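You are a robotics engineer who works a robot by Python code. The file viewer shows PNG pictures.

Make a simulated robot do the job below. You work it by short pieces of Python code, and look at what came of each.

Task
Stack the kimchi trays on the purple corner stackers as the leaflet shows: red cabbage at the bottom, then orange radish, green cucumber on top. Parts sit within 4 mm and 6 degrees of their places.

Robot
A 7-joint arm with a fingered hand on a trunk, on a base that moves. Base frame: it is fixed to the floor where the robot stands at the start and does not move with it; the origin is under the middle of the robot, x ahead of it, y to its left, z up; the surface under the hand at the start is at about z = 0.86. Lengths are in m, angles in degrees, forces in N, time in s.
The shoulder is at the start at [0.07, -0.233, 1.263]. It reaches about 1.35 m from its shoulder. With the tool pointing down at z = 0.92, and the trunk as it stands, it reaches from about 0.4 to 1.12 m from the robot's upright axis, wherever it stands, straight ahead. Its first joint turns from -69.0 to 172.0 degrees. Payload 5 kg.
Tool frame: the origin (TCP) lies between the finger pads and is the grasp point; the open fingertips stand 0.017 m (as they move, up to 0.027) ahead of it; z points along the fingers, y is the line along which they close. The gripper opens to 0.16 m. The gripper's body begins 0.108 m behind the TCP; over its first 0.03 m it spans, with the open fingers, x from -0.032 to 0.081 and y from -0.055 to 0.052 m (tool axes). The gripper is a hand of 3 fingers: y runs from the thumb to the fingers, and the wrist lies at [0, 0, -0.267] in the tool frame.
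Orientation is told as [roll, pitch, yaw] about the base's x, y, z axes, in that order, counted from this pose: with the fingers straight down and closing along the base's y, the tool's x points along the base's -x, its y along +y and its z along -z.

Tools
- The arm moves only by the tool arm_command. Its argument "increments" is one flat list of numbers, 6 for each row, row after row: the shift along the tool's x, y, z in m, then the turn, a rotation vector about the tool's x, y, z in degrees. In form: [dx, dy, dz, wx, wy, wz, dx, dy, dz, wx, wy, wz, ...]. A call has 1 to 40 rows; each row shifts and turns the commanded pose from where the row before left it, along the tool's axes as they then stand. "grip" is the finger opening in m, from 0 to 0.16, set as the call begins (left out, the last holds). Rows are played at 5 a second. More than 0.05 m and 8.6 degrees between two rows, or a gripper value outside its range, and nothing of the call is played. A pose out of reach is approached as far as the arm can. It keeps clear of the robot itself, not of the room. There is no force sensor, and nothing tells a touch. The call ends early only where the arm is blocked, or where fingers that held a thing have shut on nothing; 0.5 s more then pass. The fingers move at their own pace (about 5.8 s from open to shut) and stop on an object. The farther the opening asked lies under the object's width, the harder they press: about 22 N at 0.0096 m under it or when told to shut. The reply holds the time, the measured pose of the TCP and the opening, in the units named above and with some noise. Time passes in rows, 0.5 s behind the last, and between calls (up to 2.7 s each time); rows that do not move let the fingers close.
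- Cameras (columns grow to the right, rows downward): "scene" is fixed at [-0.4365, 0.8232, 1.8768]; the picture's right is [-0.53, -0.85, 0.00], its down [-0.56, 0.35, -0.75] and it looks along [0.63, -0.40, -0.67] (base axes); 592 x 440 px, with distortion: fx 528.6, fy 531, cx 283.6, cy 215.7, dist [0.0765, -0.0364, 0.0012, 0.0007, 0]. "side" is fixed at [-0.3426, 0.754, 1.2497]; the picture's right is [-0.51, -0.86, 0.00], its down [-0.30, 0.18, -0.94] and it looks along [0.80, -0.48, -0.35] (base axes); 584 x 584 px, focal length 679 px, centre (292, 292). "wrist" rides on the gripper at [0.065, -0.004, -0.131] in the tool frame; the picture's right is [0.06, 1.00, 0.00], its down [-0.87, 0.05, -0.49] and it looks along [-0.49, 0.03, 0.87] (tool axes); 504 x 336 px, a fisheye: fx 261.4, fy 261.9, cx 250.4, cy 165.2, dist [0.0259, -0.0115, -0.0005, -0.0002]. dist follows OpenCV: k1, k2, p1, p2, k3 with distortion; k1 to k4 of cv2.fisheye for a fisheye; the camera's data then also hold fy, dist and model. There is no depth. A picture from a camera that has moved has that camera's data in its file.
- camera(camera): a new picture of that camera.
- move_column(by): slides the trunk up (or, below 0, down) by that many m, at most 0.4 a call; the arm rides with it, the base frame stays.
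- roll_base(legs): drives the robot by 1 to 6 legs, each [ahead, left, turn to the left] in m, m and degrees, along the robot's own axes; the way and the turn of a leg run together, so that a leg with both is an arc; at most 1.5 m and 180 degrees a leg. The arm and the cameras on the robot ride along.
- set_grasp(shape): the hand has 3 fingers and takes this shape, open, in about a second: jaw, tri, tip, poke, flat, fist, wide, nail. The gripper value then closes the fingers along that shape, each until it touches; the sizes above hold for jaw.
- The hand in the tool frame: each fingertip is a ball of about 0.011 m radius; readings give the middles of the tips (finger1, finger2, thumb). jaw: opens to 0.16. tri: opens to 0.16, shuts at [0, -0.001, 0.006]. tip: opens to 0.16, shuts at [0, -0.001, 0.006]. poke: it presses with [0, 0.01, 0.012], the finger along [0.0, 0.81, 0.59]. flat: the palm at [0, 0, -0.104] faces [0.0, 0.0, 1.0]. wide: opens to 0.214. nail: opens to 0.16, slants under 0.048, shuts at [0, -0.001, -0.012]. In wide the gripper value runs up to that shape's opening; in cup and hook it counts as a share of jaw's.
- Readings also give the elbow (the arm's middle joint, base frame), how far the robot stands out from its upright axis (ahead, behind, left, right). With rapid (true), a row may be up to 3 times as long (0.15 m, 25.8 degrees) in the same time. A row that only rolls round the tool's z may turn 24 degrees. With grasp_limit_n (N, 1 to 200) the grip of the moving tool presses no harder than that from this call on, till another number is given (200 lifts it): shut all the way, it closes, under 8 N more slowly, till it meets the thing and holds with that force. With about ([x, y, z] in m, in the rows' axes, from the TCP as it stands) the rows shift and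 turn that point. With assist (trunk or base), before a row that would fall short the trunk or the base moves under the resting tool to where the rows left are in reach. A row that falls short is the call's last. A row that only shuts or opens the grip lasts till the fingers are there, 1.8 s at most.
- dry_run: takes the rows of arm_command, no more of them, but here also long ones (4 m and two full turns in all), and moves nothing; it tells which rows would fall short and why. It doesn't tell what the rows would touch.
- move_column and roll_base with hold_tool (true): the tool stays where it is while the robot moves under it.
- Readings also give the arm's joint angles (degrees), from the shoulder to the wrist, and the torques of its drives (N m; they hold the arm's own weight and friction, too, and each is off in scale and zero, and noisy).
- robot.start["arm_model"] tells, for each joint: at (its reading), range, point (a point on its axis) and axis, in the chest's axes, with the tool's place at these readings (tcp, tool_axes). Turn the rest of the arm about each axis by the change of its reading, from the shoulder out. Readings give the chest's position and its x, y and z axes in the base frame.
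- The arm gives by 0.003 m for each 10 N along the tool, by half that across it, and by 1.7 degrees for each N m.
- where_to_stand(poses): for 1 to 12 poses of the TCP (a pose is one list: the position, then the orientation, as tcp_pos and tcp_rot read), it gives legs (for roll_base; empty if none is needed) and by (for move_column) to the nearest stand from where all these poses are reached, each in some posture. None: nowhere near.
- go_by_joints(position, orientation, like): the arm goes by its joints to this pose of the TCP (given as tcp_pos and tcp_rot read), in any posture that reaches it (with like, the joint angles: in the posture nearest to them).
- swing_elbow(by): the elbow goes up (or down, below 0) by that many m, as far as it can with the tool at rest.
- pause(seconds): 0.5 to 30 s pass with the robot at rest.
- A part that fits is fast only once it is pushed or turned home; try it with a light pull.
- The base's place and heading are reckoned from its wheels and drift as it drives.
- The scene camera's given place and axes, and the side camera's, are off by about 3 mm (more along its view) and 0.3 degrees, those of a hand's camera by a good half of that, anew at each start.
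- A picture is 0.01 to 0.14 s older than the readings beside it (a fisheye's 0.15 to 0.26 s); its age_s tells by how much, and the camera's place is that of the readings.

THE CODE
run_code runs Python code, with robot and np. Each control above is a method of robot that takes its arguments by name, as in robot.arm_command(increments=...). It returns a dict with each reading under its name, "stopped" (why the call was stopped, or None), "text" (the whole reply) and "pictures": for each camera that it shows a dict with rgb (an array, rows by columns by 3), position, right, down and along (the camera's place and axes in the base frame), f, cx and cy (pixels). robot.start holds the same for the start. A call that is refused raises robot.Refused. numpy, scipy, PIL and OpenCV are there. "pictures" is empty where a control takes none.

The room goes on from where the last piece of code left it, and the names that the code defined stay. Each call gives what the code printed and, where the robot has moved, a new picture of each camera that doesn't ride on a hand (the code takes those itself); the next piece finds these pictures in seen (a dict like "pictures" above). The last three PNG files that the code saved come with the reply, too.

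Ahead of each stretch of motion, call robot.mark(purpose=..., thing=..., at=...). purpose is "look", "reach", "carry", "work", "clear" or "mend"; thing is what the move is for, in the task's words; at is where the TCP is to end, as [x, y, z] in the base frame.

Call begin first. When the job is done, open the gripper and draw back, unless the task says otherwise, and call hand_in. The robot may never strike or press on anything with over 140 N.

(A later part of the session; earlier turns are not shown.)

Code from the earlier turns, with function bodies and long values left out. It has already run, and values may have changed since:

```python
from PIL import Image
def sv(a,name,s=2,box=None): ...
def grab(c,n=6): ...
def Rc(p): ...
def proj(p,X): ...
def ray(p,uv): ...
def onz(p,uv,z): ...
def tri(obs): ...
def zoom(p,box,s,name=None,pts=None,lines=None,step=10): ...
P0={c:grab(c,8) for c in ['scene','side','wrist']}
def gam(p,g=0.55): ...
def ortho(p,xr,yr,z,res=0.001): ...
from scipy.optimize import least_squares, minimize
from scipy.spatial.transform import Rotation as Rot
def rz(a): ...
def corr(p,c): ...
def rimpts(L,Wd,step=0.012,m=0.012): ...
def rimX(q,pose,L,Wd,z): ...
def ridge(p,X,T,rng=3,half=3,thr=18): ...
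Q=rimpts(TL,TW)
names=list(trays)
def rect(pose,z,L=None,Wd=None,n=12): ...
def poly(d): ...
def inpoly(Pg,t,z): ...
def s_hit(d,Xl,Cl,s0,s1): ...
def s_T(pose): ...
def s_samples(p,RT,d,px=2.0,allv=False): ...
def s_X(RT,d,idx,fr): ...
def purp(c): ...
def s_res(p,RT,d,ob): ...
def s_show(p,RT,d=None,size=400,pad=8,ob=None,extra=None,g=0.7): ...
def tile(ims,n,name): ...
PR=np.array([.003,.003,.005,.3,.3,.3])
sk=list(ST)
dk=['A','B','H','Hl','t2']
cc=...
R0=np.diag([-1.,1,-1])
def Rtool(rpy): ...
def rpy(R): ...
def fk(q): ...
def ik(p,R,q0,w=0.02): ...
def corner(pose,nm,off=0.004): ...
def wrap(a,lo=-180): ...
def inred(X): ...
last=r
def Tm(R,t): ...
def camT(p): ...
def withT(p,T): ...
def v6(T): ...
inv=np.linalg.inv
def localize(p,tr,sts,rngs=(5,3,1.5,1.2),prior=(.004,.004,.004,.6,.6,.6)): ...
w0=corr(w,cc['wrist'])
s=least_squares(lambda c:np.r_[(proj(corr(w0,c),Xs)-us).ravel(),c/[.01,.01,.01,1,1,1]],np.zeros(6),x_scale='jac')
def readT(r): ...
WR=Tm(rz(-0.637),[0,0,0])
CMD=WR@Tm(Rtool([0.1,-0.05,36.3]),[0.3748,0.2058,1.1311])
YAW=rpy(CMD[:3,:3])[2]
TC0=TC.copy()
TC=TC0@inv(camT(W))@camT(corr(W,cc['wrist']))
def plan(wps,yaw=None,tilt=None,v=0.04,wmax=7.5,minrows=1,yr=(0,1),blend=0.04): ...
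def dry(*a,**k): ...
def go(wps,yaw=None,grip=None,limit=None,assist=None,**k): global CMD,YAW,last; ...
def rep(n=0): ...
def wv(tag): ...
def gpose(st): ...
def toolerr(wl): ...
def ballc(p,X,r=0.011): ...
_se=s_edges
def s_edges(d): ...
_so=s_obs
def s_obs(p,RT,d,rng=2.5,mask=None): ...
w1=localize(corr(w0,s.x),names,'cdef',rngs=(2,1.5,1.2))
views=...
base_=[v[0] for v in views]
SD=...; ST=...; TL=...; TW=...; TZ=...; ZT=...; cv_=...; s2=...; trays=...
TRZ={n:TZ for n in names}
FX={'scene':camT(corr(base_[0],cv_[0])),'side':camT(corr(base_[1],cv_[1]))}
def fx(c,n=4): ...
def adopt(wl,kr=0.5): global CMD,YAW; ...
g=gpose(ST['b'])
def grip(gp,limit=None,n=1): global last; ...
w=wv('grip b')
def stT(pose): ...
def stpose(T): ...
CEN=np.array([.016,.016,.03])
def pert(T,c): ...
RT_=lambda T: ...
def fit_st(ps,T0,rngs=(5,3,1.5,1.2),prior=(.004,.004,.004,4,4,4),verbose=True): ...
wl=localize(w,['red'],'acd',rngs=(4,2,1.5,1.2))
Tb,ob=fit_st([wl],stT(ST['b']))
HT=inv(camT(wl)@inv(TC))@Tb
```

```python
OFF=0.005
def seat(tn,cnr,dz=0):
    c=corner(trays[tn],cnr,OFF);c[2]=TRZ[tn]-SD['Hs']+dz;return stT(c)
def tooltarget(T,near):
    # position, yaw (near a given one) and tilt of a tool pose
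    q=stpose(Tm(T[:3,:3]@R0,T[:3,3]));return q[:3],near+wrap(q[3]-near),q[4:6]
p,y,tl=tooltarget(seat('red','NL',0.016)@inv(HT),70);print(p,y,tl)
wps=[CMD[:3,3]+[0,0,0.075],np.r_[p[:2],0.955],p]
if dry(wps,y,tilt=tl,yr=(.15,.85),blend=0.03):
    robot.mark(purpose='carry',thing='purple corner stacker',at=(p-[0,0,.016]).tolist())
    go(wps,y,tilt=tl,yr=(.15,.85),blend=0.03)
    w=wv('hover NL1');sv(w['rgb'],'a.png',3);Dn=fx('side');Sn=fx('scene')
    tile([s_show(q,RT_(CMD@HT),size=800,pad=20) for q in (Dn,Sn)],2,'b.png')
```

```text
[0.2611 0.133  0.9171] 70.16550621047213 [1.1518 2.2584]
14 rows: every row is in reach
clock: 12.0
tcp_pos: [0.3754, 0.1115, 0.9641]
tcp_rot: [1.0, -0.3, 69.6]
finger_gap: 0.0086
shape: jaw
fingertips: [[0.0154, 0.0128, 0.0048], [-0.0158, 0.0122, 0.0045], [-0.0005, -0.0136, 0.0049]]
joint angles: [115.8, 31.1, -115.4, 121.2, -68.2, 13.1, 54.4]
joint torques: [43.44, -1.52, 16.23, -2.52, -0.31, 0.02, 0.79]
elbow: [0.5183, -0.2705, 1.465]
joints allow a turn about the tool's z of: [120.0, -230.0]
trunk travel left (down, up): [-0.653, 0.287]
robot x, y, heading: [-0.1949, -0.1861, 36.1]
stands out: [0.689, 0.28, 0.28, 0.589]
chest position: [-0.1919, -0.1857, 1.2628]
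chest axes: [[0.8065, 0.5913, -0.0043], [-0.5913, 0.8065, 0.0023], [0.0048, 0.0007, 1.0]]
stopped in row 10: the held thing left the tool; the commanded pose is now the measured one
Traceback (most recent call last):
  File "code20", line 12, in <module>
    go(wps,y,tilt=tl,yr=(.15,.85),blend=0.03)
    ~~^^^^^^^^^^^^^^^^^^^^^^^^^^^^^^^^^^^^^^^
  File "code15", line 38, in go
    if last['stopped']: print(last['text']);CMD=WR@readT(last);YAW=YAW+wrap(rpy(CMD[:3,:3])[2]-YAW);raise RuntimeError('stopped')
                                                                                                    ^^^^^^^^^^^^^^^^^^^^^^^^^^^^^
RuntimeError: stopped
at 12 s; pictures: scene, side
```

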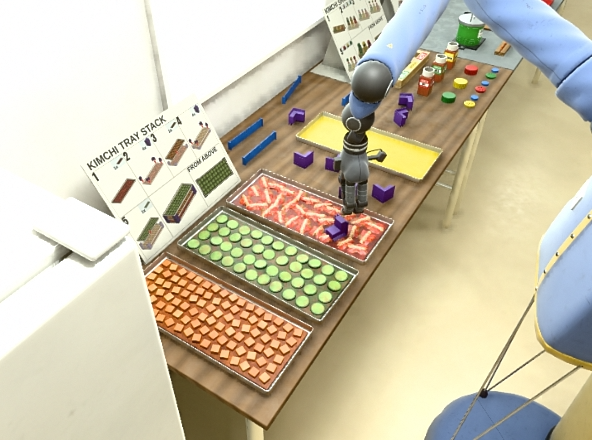

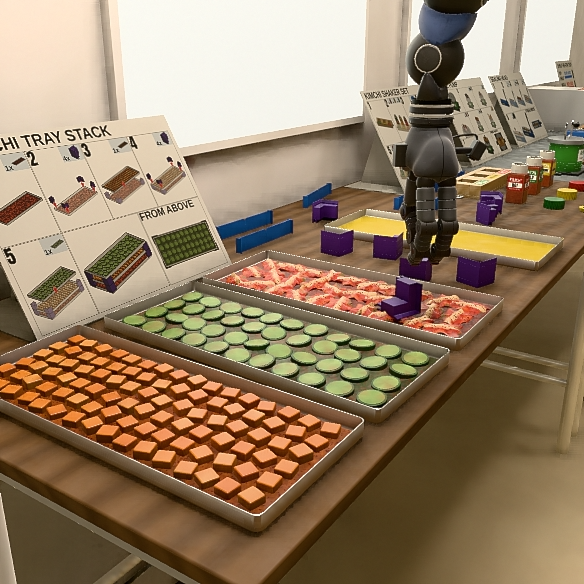

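```python
w=wv('dropped');sv(w['rgb'],'a.png',3);Dn=fx('side');Sn=fx('scene')
a=zoom(gam(Dn),(370,265,440,335),11);b=zoom(gam(Sn),(315,205,359,249),17.5,step=5)
Image.fromarray(np.hstack([a,b])).save('b.png')
a=zoom(gam(Dn),(380,130,490,280),6);b=zoom(gam(Sn),(325,140,400,215),12)
Image.fromarray(np.hstack([a,b])).save('c.png')
```

```text
at 12 s; pictures: a.png, b.png, c.png
```

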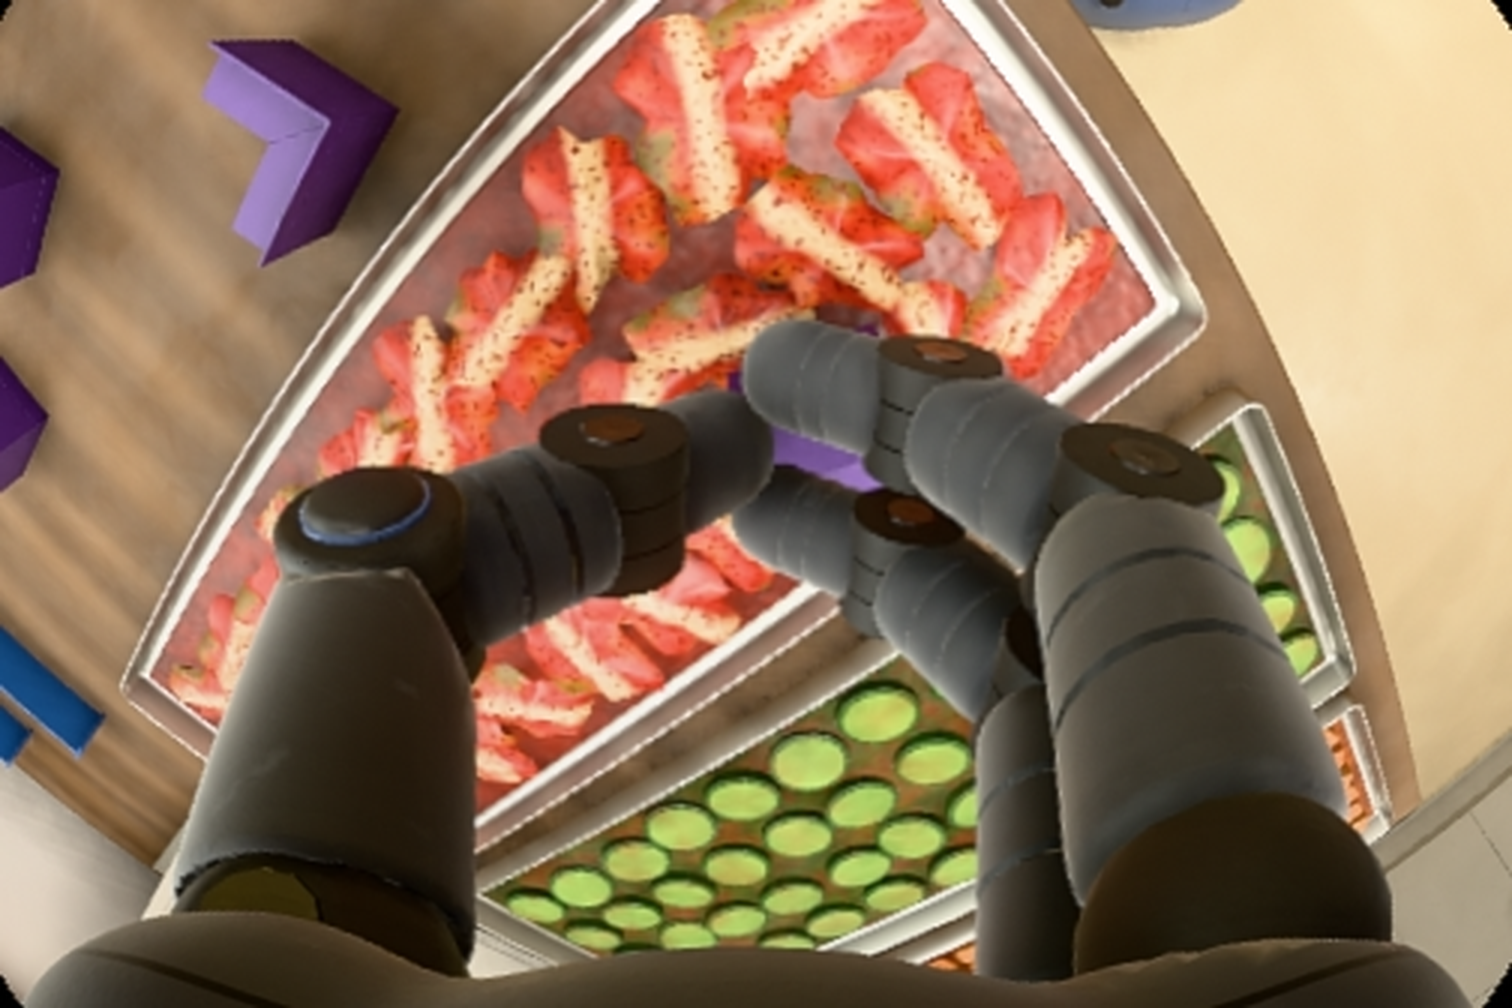

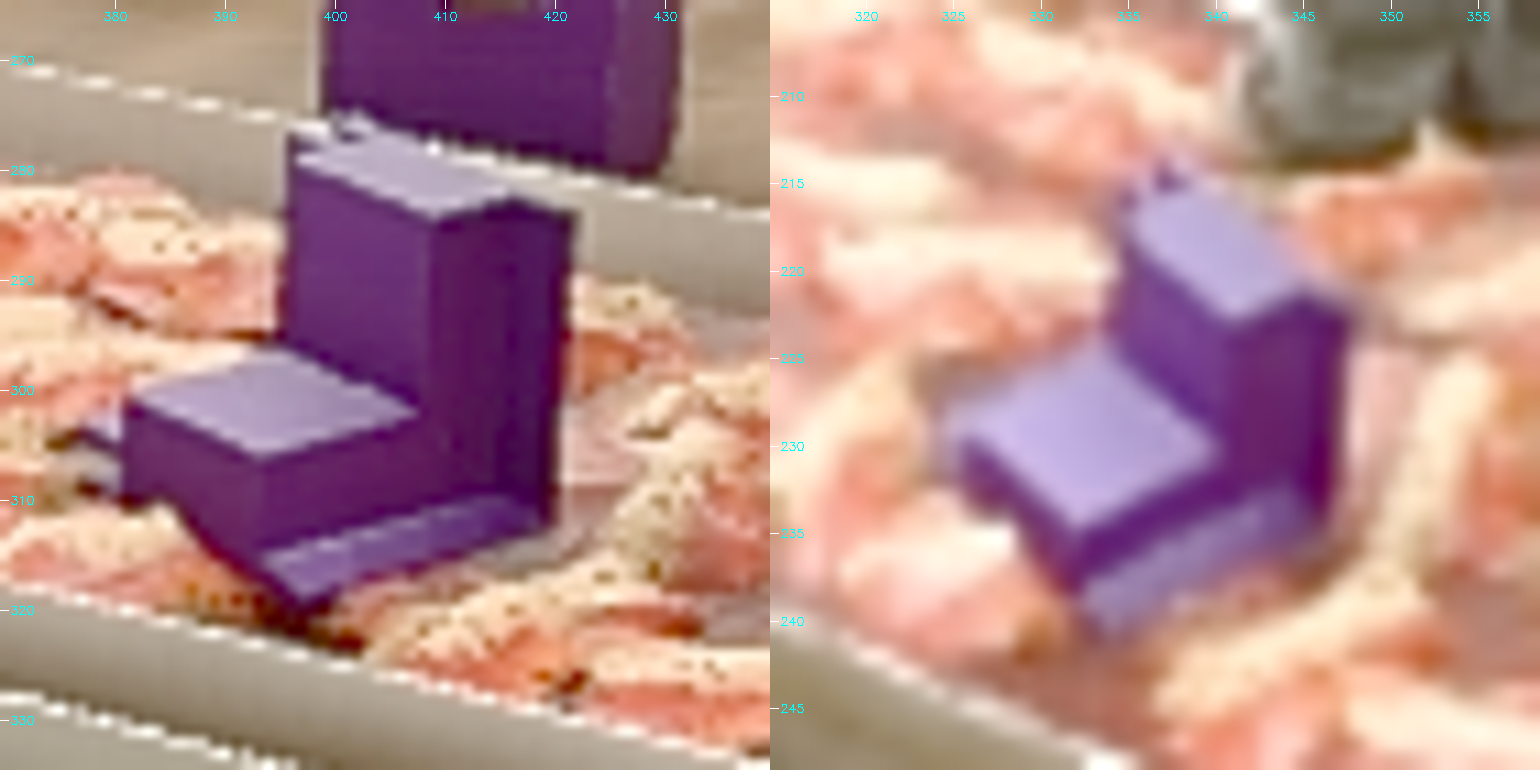

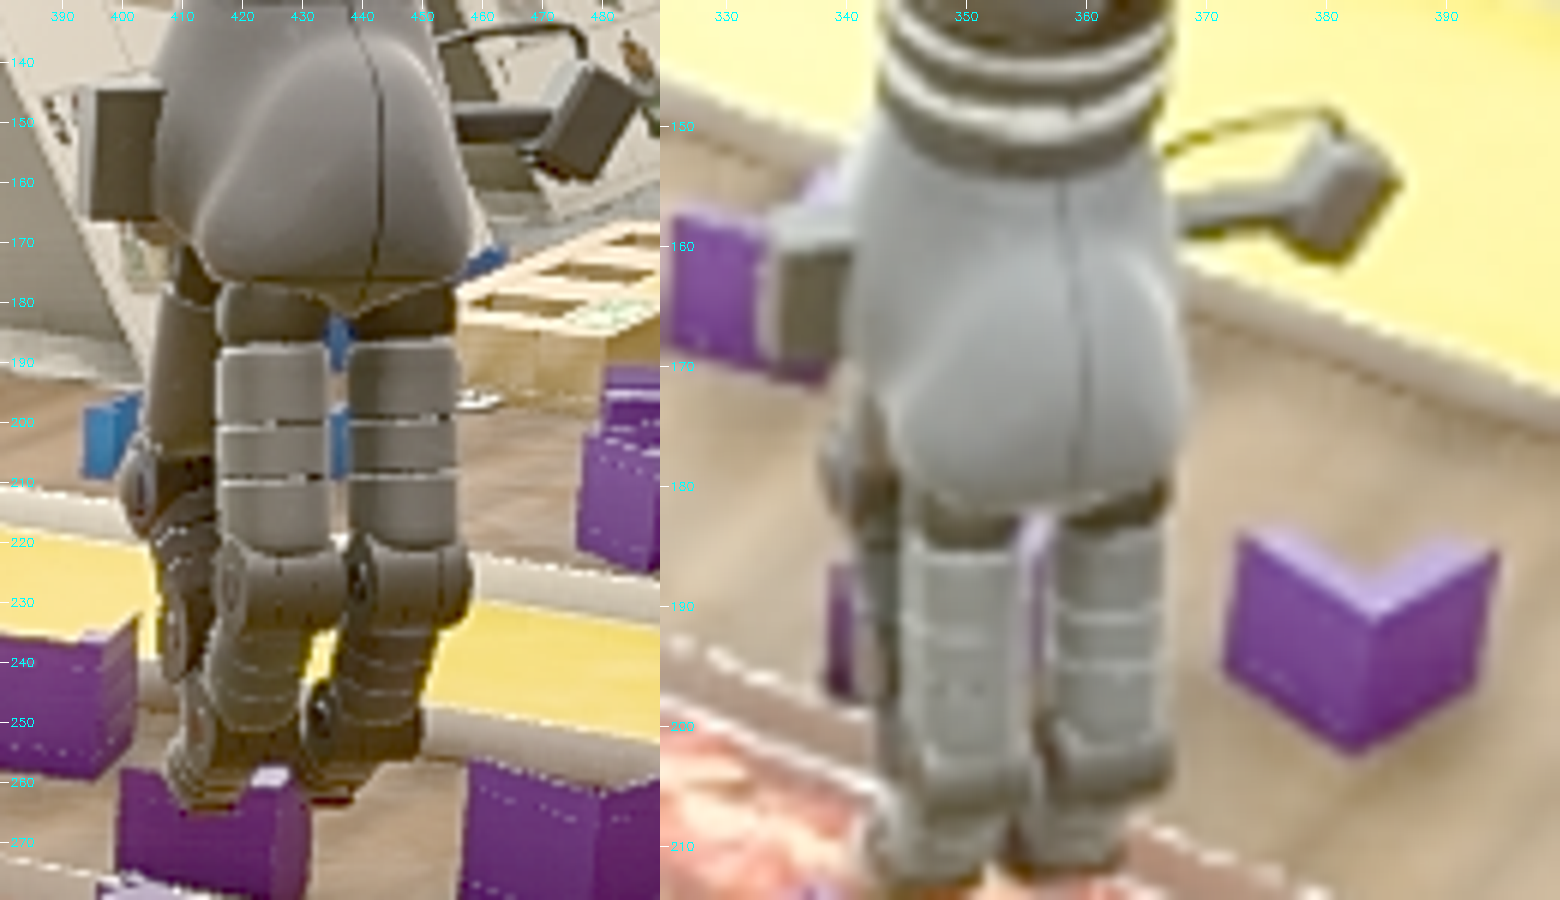

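```python
A,B,H,Hl=SD['A'],SD['B'],SD['H'],SD['Hl']
SD['t4']=0.011;SD['t3']=0.009;SD['t0']=0.001
Xl=np.array([(A,B,Hl),(B,A,Hl),(B,B,Hl),(B,A,.008),(B,B,.008),(A,B,.008),(0,A,H),(A,0,H),(0,0,H)])
ud=np.array([(409,284.3),(393,306.3),(408,302),(380.7,300.5),(395,296.3),(396,279),(397,319.7),(422,283.7),(420,312)])
us=np.array([(341,222.8),(332,234.7),(340,230.3),(325,228.3),(333.5,224),(334.7,216.7),(333.5,241),(347.7,222.2),(346.5,234.3)])
T0=Tm(np.array([[0,0,1],[0,1,0],[-1,0,0]]).T,[0.39,0.13,0.87])
s=least_squares(lambda c:np.r_[(proj(Dn,Xl@pert(T0,c)[:3,:3].T+pert(T0,c)[:3,3])-ud).ravel(),(proj(Sn,Xl@pert(T0,c)[:3,:3].T+pert(T0,c)[:3,3])-us).ravel()],np.zeros(6),x_scale='jac')
Tb,ob=fit_st([Dn,Sn],pert(T0,s.x),rngs=(1.5,1.2));print(Tb)
tile([s_show(q,RT_(Tb),size=800,pad=4,ob=o) for q,o in zip((Dn,Sn),ob)],2,'a.png')
def fit_tray(ps,nm,rngs=(2,1.2),free=False,init=None):
    v=np.r_[trays[nm],TRZ[nm],0,0] if init is None else np.array(init,float);v0=v.copy()
    def XT(q,v):
        X,T=rimX(q,[0,0,v[2]],TL,TW,0);R=Rot.from_rotvec(rz(v[2])@np.radians([v[4],v[5],0])).as_matrix()
        return X@R.T+[v[0],v[1],v[3]],T@R.T
    pr=np.array([.01,.01,3,.01,3,3]) if free else np.array([.01,.01,3,1e-6,1e-4,1e-4])
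    for rg in rngs:
        obs=[]
        for p in ps:
            o,n=ridge(p,*XT(Q,v),rng=rg);ok=~np.isnan(o[:,0]);obs.append((p,Q[ok],o[ok],n[ok]))
        s=least_squares(lambda v:np.concatenate([((proj(p,XT(q,v)[0])-o)*n).sum(1)/.3 for p,q,o,n in obs if len(q)]+[(v-v0)/pr]),v,loss='cauchy',f_scale=max(1,rg/1.2),x_scale='jac');v=s.x
    print('tray',nm,v,'n',[len(o[1]) for o in obs],'med',round(np.median(abs(s.fun))*.3,2),'inl',round(np.mean(abs(s.fun)<2),2));return v
fit_tray([Dn,Sn],'red');print(trays['red'])
def legG(leg,e=0,u0=0.0295,z0=0.024):
    # tool pose in the stacker's frame: thumb on the leg's inner face, fingers on its outer face
    u,v=(np.array([1.,0,0]),np.array([0,1.,0])) if leg=='x' else (np.array([0,1.,0]),np.array([1.,0,0]))
    z=-(u*np.sin(np.radians(e))+np.array([0,0,1])*np.cos(np.radians(e)));y=-v
    return Tm(np.array([np.cross(y,z),y,z]).T,u*u0+v*B/2+[0,0,z0]-z*0.0055)
def ikw(T,q0=None):
    Tr=inv(WR)@T;Rb=np.array(last['chest axes']).T
    q,e=ik(Rb.T@(Tr[:3,3]-last['chest position']),Rb.T@Tr[:3,:3],np.array(last['joint angles'] if q0 is None else q0,float));return np.round(q),round(e,3),np.round(fk(q)[2][3:6]@Rb.T+last['chest position'],2).tolist()
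for e in (25,35,45):
    G=legG('x',e,0.031,0.022);print(e,ikw(Tb@G,[115,31,-115,121,-68,0,-40]),ikw(seat('red','NL')@G),sep='\n')
```

```text
fit n [79, 43] med 0.19 d [ 0.2   0.74  0.47  0.94  0.7  -1.49] sd [0.51 0.69 0.7  0.52 0.69 0.72]
[[-0.002  -0.0482 -0.9988  0.4019]
 [-0.0019  0.9988 -0.0482  0.1121]
 [ 1.      0.0018 -0.0021  0.8712]
 [ 0.      0.      0.      1.    ]]
tray red [ 0.4934  0.147  24.671   0.8772  0.     -0.    ] n [93, 93] med 0.1 inl 1.0
[ 0.4934  0.1472 24.7771]
25
(array([ 118.,  -23., -145.,  128.,  -84.,  -19.,    1.]), np.float64(2.162), [[0.23, 0.13, 1.48], [0.07, 0.14, 1.08], [0.15, 0.11, 1.04]])
(array([  94.,   44., -102.,  134.,  -57.,   -7.,    8.]), np.float64(0.001), [[0.56, -0.37, 1.29], [0.34, -0.01, 1.23], [0.31, 0.02, 1.14]])
35
(array([ 120.,  -18., -142.,  129.,  -80.,  -20.,   -5.]), np.float64(0.004), [[0.26, 0.11, 1.5], [0.09, 0.14, 1.11], [0.16, 0.11, 1.06]])
(array([ 82.,  52., -91., 135., -53.,  -9.,  -2.]), np.float64(0.001), [[0.54, -0.45, 1.21], [0.37, -0.06, 1.19], [0.33, -0.02, 1.12]])
45
(array([ 122.,   -8., -138.,  130.,  -74.,  -19.,  -17.]), np.float64(0.003), [[0.32, 0.04, 1.53], [0.13, 0.14, 1.17], [0.19, 0.12, 1.1]])
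(array([ 67.,  57., -79., 135., -47.,  -8., -12.]), np.float64(0.001), [[0.51, -0.51, 1.14], [0.39, -0.11, 1.15], [0.35, -0.05, 1.09]])
at 12 s; pictures: a.png
```

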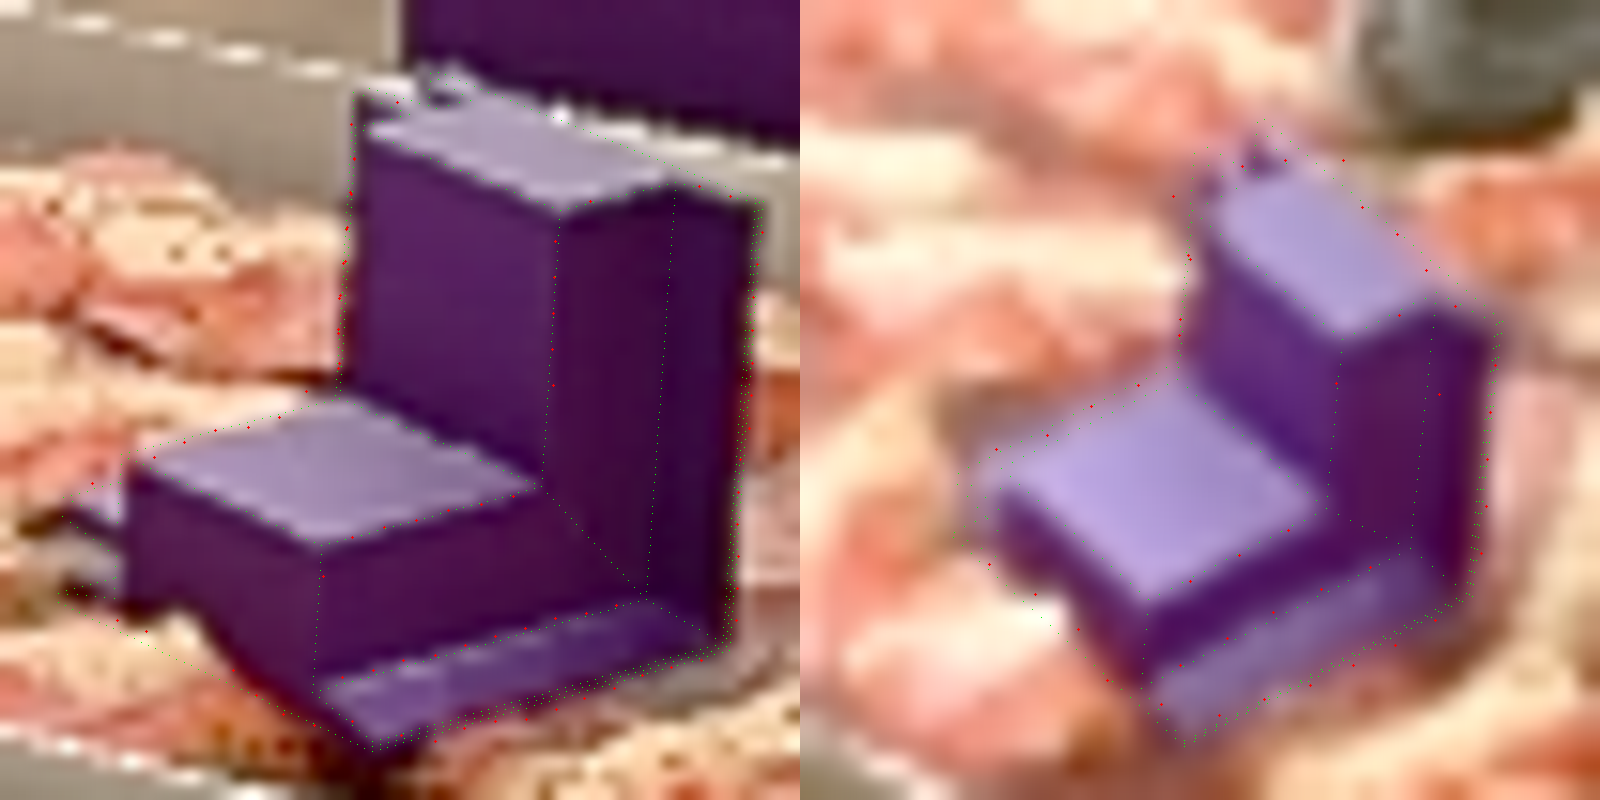

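```python
def plan(wps,yaw=None,tilt=None,v=0.04,wmax=7.8,minrows=1,yr=(0,1),blend=0.04,start=None):
    C,Y=(CMD,YAW) if start is None else start
    p0=C[:3,3];pts=[p0]+[np.array(q,float) for q in wps];path=[p0]
    for i in range(1,len(pts)-1):
        a,b,c=pts[i-1:i+2];la,lc=np.linalg.norm(b-a),np.linalg.norm(c-b)
        A_=b+(a-b)*min(blend/la,.5);C_=b+(c-b)*min(blend/lc,.5)
        path+=[(1-u)**2*A_+2*u*(1-u)*b+u*u*C_ for u in np.linspace(0,1,15)]
    path=np.array(path+[pts[-1]]);sl=np.r_[0,np.cumsum(np.linalg.norm(np.diff(path,axis=0),axis=1)+1e-9)]
    _,Y,t0=tooltarget(C,Y);yaw=Y if yaw is None else yaw;t1=t0 if tilt is None else np.array(tilt,float)
    u=np.linspace(0,1,801);fy=np.clip((u-yr[0])/(yr[1]-yr[0]),0,1)
    def RR(f): return Rot.from_rotvec(np.radians(np.c_[t0+(t1-t0)*f[:,None],0*f]))*Rot.from_rotvec(np.radians(np.c_[0*f,0*f,Y+(yaw-Y)*f]))
    Rs=RR(fy);da=np.degrees((Rs[:-1].inv()*Rs[1:]).magnitude())
    cost=np.r_[0,np.cumsum(np.maximum(np.diff(u)*sl[-1]/v,da/wmax))]
    n=max(minrows,1)
    while True:
        wt=np.minimum(1,np.minimum(np.arange(n)+.6,np.arange(n)[::-1]+.6)/2.4)
        if wt.sum()>=cost[-1]: break
        n+=1
    us=np.interp(np.cumsum(wt)/wt.sum()*cost[-1],cost,u);us[-1]=1
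    Ts=[Tm(R@R0,[np.interp(k*sl[-1],sl,path[:,j]) for j in range(3)]) for k,R in zip(us,RR(np.interp(us,u,fy)).as_matrix())]
    rows=[];T=C
    for T2 in Ts: d=v6(inv(T)@T2);d[:3]/=1000;rows.append(d);T=T2
    return np.array(rows),Ts,yaw
Gb=legG('x',42,0.0315,0.022)
Tg=Tb@Gb;Tpre=Tg@Tm(np.eye(3),[0,0,-0.035]);Tpre[2,3]+=0.025
p,y,tl=tooltarget(Tpre,180);print(p,y,tl)
r1,T1,y1=plan([p],y,tl)
r2,T2,y2=plan([Tg[:3,3]],start=(T1[-1],y1))
p3,y3,tl3=tooltarget(seat('red','NL',0.016)@Gb,110)
r3,T3,_=plan([Tg[:3,3]+[0,0,.06],np.r_[p3[:2],.96],p3],y3,tl3,yr=(.12,.85),start=(T2[-1],y2))
print(len(r1),len(r2),len(r3),p3,y3,tl3)
def dryT(Ts):
    rows=[];T=CMD
    for T2 in Ts: d=v6(inv(T)@T2);d[:3]/=1000;rows.append(d);T=T2
    print(robot.dry_run(increments=np.ravel(rows).tolist())['text'])
dryT(T1[1::2]+[T1[-1],T2[-1]]+T3[1::2]+[seat('red','NL')@Gb])
```

```text
[0.3493 0.1184 0.9548] 182.7146024335225 [  2.3985 -48.0625]
19 4 18 [0.2643 0.112  0.9113] 114.77709971124409 [38.1337 17.6017]
every row is in reach
fingertips at the last pose, as now bent (base frame): [[0.259, 0.105, 0.883], [0.249, 0.125, 0.903], [0.278, 0.125, 0.894]]
at 12 s; pictures: scene, side
```

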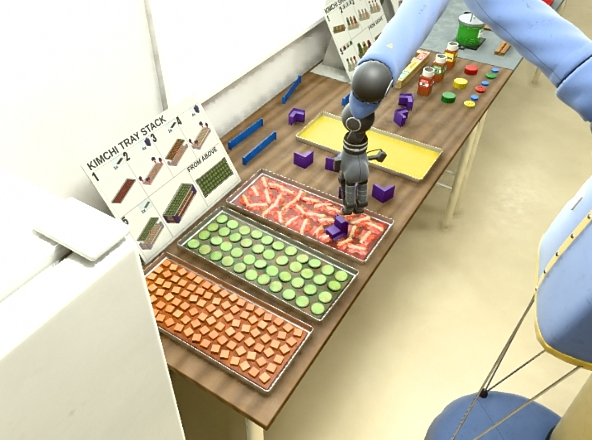

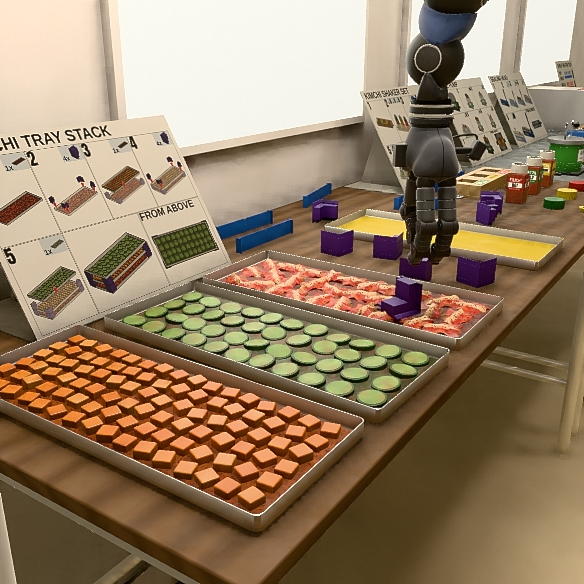

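```python
robot.mark(purpose='mend',thing='fallen purple corner stacker',at=Tg[:3,3].tolist())
go([p],y,tilt=tl,grip=0.034)
w=wv('pre b2');sv(w['rgb'],'a.png',3)
wl=localize(w,['red','green'],'',rngs=(4,2,1.5,1.2));print('vis-cmd',toolerr(wl))
Tb2,ob=fit_st([wl],Tb,prior=(.004,.004,.004,.3,.1,.1));print(Tb2)
tile([s_show(wl,RT_(Tb2),size=900,ob=ob[0],pad=4),s_show(wl,RT_(Tb2),size=900,pad=4,d=SD)],2,'b.png')
zoom(w,(0,0,504,336),3,'a.png',lines=[proj(wl,rect(trays[n],TZ,n=40)) for n in names[:2]],step=50)
```

```text
19 rows t 16.2 cmd [0.3493 0.1184 0.9548] 182.71 read-cmd [ 0.6 -0.9 -0.4 -0.1  0.  -0.1] gap 0.0343 
  q [128.3, -12.6, -134.8, 133.6, -74.5, -13.5, -11.4] tq [36.47, 12.34, 6.23, 0.73, -3.08, -0.2, 0.79] trunk 0.287
loc n 91 med 0.1 inl 1.0 [ 4.4472 -2.6041  1.4733  0.6642  0.6557 -0.8733]
vis-cmd [ 1.6179 -2.7988 -1.0411  0.8404  0.7124 -0.6481]
fit n [111] med 0.2 d [ 1.41  0.18  0.59 -0.04 -0.09 -0.04] sd [0.83 0.08 0.29 0.19 0.18 0.12]
[[-0.0035 -0.0475 -0.9989  0.4013]
 [-0.0026  0.9989 -0.0474  0.1122]
 [ 1.      0.0025 -0.0036  0.8727]
 [ 0.      0.      0.      1.    ]]
at 16 s; pictures: scene, side, b.png, a.png
```

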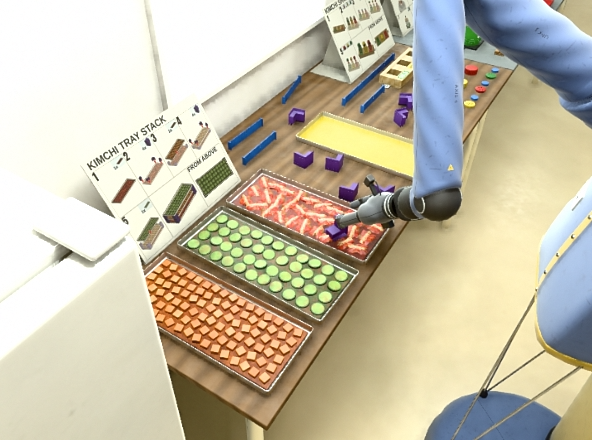

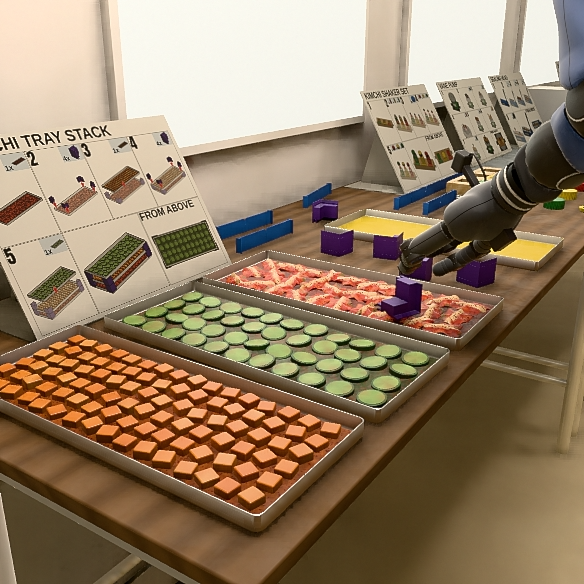

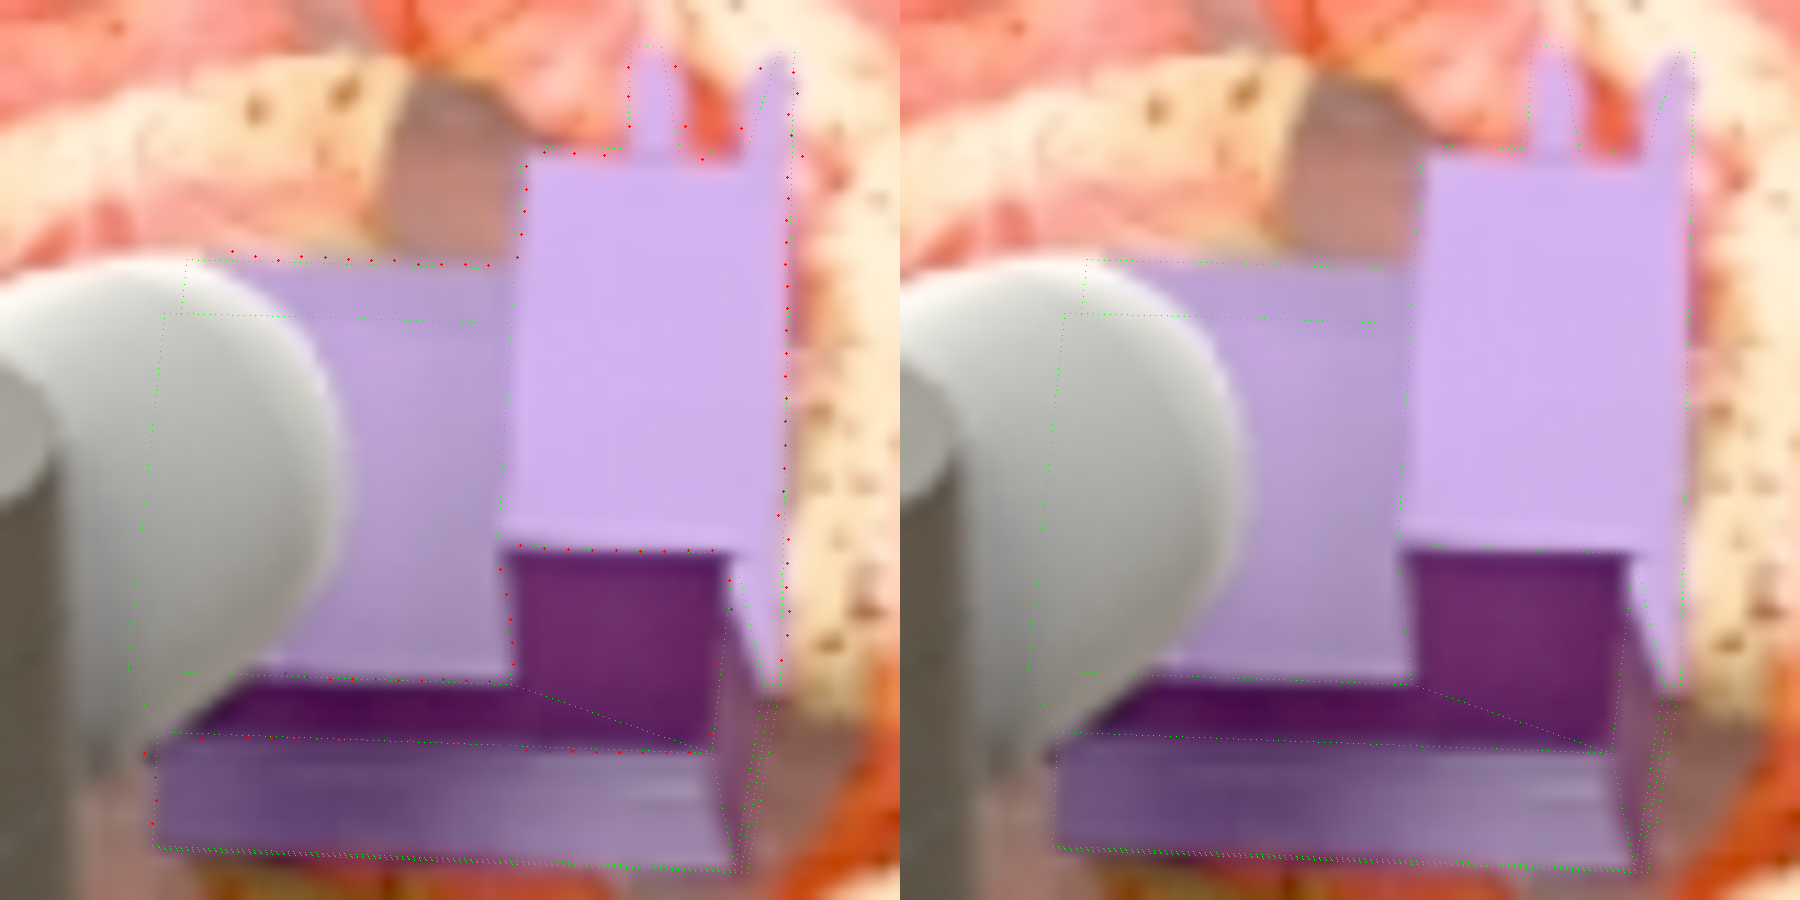

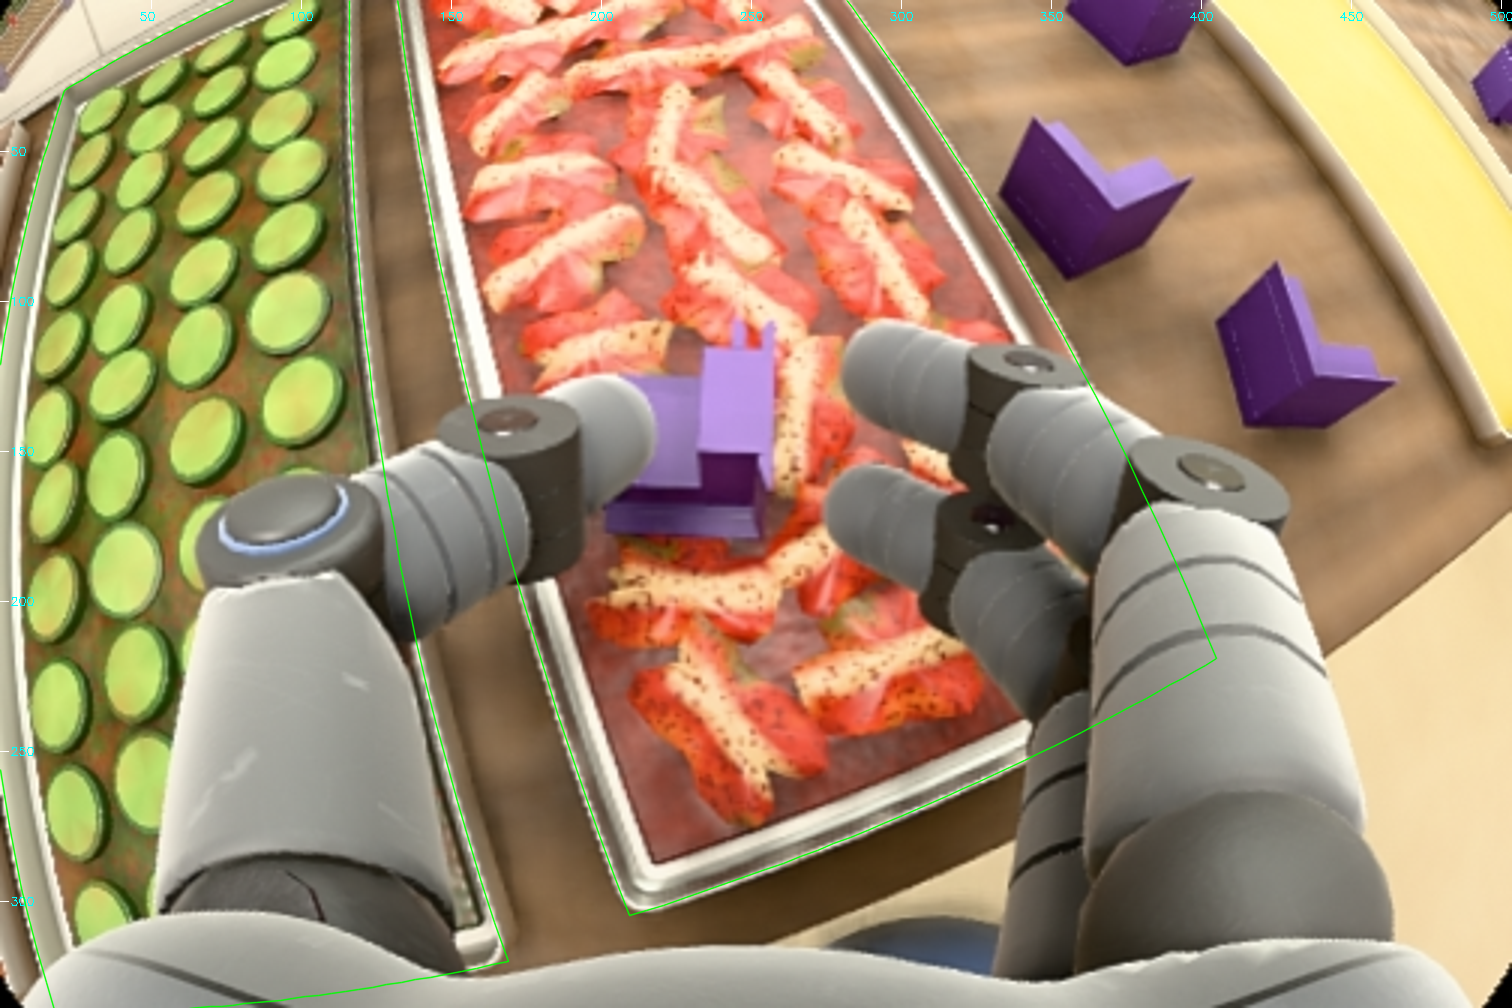

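```python
SD.update(t0=0.0012,t1=0.0012,t2=0.0032,t3=0.0086,t4=0.0107)
wl=localize(w,[],'cde',rngs=(6,3,1.5),prior=(.003,.003,.003,.2,.2,.2));print('vis-cmd',toolerr(wl))
wl=localize(wl,['red','green'],'cde',rngs=(2,1.5,1.2));print('vis-cmd',toolerr(wl))
print('camrep-cmd',toolerr(withT(w,WR@w['rep']@inv(TC0)@TC)))
Tb2,ob=fit_st([wl,Dn,Sn],Tb,prior=(.004,.004,.004,1,.1,.1));print(Tb2)
zoom(w,(0,0,504,336),3,'a.png',lines=[proj(wl,rect(trays[n],TZ,n=40)) for n in names[:2]],pts=proj(wl,s_samples(wl,RT_(Tb2),SD,allv=True))[::6],step=50)
```

```text
loc n 201 med 0.08 inl 0.97 [ 2.5243 -1.6447  3.2205  0.4579  0.2122 -0.8772]
vis-cmd [ 1.6921 -2.0893 -2.8582  0.4415  0.4637 -0.7836]
loc n 285 med 0.1 inl 0.99 [ 1.7733 -0.4979 -1.6506  0.1125  0.4235 -0.0214]
vis-cmd [ 1.4278 -2.7416 -1.2081  0.8393  0.6136 -0.6752]
camrep-cmd [ 0.1273 -0.3152 -2.0746 -0.2158  0.1862 -0.1284]
fit n [110, 80, 44] med 0.2 d [ 0.16  0.26  0.28  0.07 -0.06 -0.1 ] sd [0.18 0.1  0.09 0.24 0.13 0.23]
[[-0.003  -0.0494 -0.9988  0.4016]
 [-0.0037  0.9988 -0.0494  0.1124]
 [ 1.      0.0035 -0.0031  0.8714]
 [ 0.      0.      0.      1.    ]]
at 16 s; pictures: a.png
```

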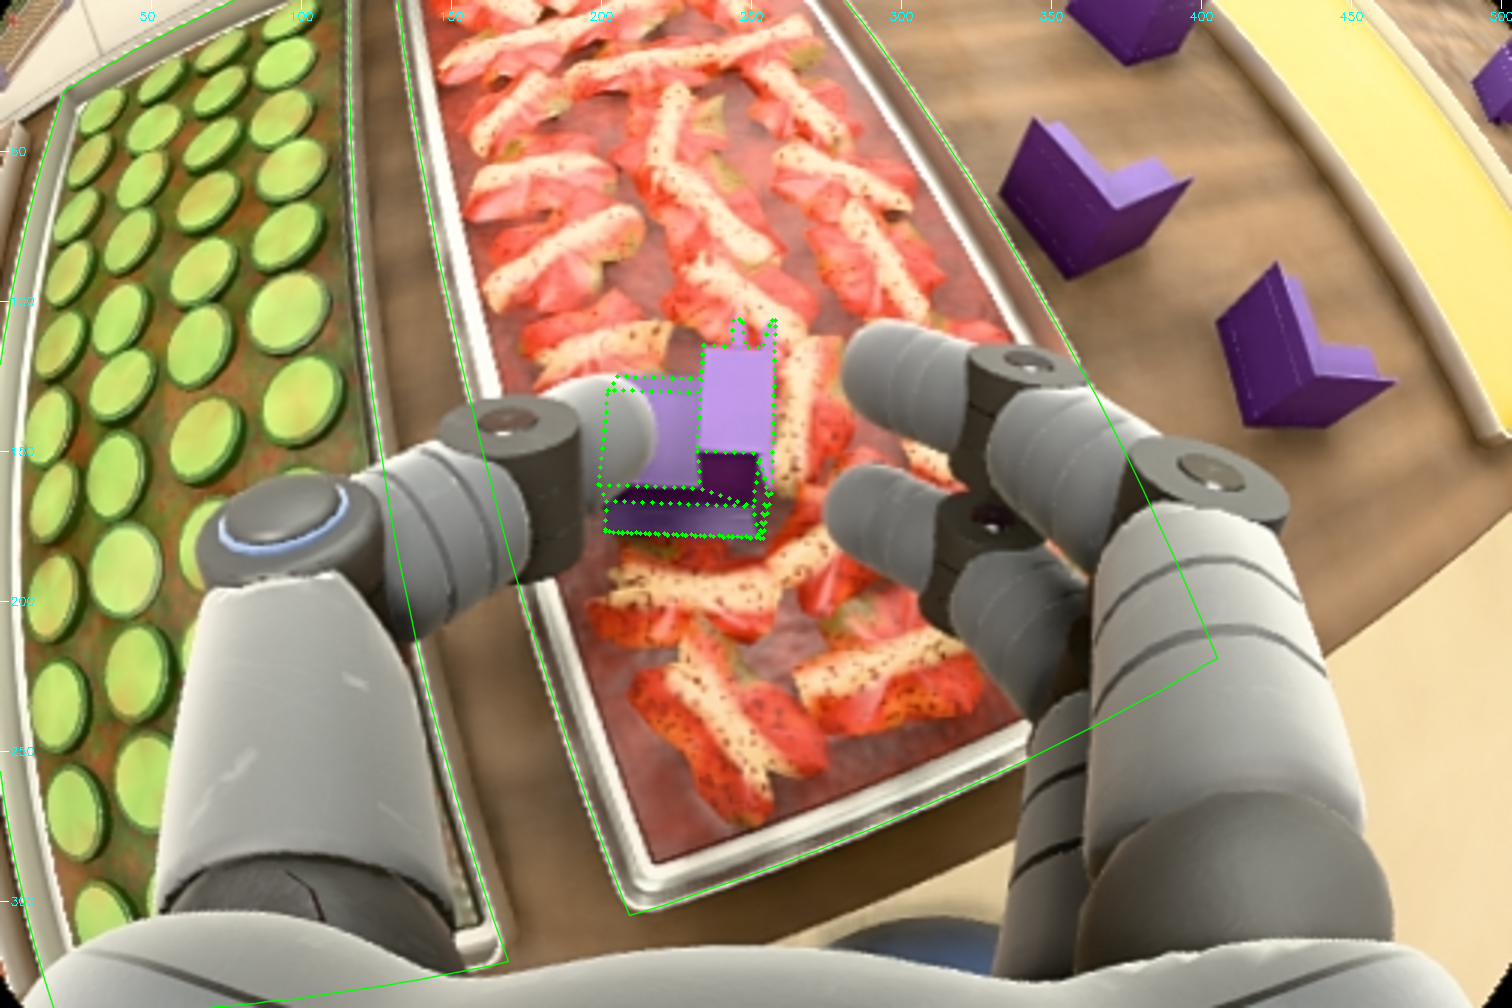

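```python
adopt(wl,0.9)
Tg=Tb2@Gb;p,y,tl=tooltarget(Tg,180)
go([p],y,tilt=tl,v=0.018,yr=(0,.5))
grip(0.006,7)
def inhand(T0,tag,rngs=(4,2,1.5,1.2),prior=(.004,.004,.004,4,4,4)):
    w=wv(tag);wt=withT(w,TC);T,ob=fit_st([wt],T0,rngs=rngs,prior=prior);return w,T,s_show(wt,RT_(T),size=800,ob=ob[0],pad=15)
w,HT,im=inhand(inv(Gb),'grip b2')
Dn=fx('side');tile([im,s_show(Dn,RT_(CMD@HT),size=800,pad=25)],2,'a.png')
```

```text
adopt [ 1.43 -2.74 -1.21  0.84  0.61 -0.68]
6 rows t 17.9 cmd [0.375  0.12   0.9065] 182.74 read-cmd [-1.1  1.  -0.  -0.8 -0.5  0.8] gap 0.0343 
  q [122.9, -13.3, -139.7, 130.2, -74.3, -18.6, -12.6] tq [39.36, 11.59, 6.11, 2.13, -2.93, -0.32, 0.71] trunk 0.287
1 rows t 19.0 cmd [0.375  0.12   0.9065] 182.74 read-cmd [-1.1  1.1 -0.2 -0.8 -0.5  0.8] gap 0.0168 
  q [122.9, -13.3, -139.7, 130.2, -74.3, -18.6, -12.6] tq [39.94, 10.93, 6.49, 2.15, -3.13, -0.19, 0.76] trunk 0.287
None [[0.0148, 0.0179, 0.0054], [-0.0151, 0.017, 0.0062], [0.0003, -0.019, 0.0039]]
fit n [142] med 0.27 d [-0.82  1.42  0.2  -0.44  0.49 -0.88] sd [0.66 0.1  0.2  0.18 0.17 0.26]
at 19 s; pictures: scene, side, a.png
```

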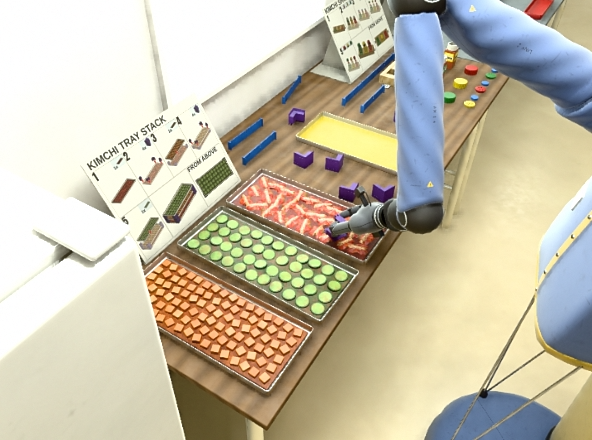

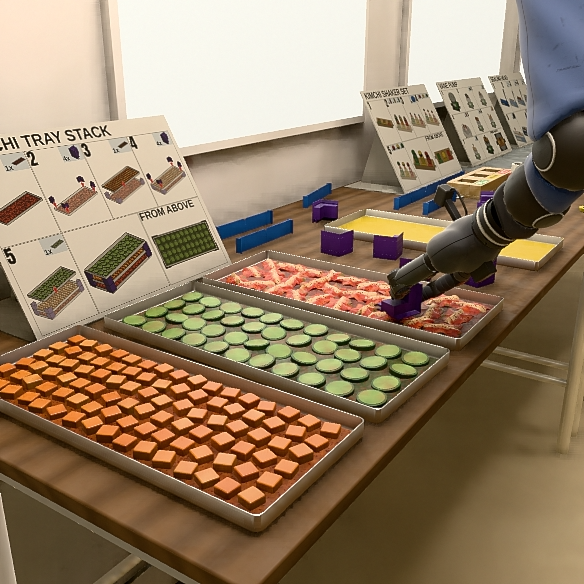

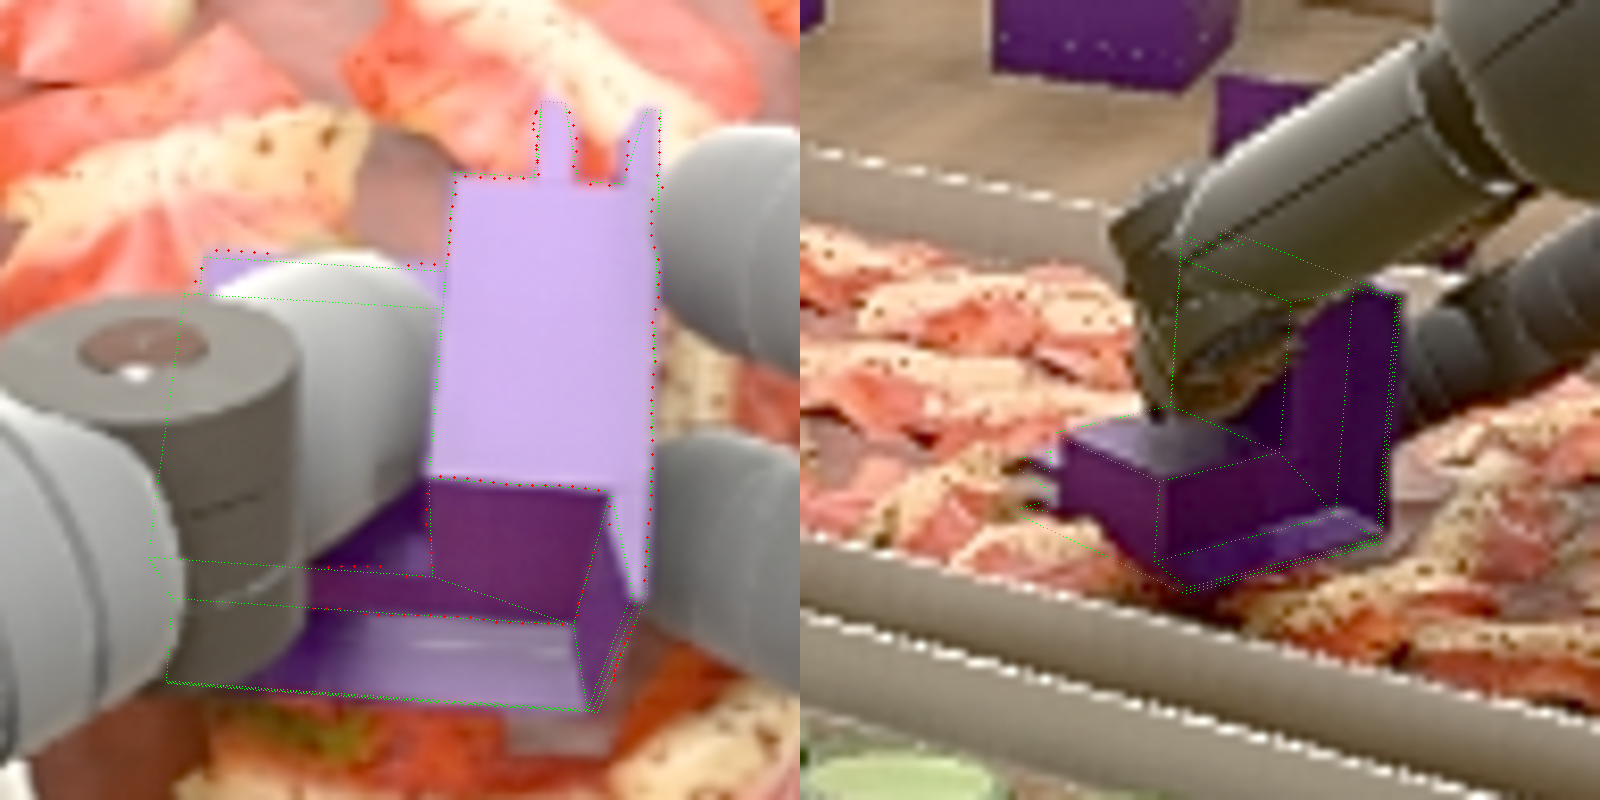

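```python
robot.mark(purpose='carry',thing='purple corner stacker',at=(seat('red','NL')@inv(HT))[:3,3].tolist())
go([CMD[:3,3]+[0,0,0.025]],minrows=5)
w,HT,im2=inhand(HT,'lift b2');print(last['fingertips'])
tile([im,im2],2,'a.png')
```

```text
5 rows t 20.5 cmd [0.375  0.12   0.9315] 182.74 read-cmd [ 0.1  2.4 -0.1 -0.8 -0.5  0.8] gap 0.0169 
  q [125.9, -12.2, -138.1, 131.3, -73.9, -16.8, -14.1] tq [38.65, 10.98, 6.39, 1.6, -3.06, -0.2, 0.78] trunk 0.287
fit n [126] med 0.2 d [-0.41  0.16 -0.11 -0.19  0.38  0.11] sd [0.55 0.1  0.18 0.16 0.16 0.24]
[[0.0148, 0.0179, 0.0054], [-0.0151, 0.017, 0.0062], [0.0003, -0.019, 0.0039]]
at 21 s; pictures: scene, side, a.png
```

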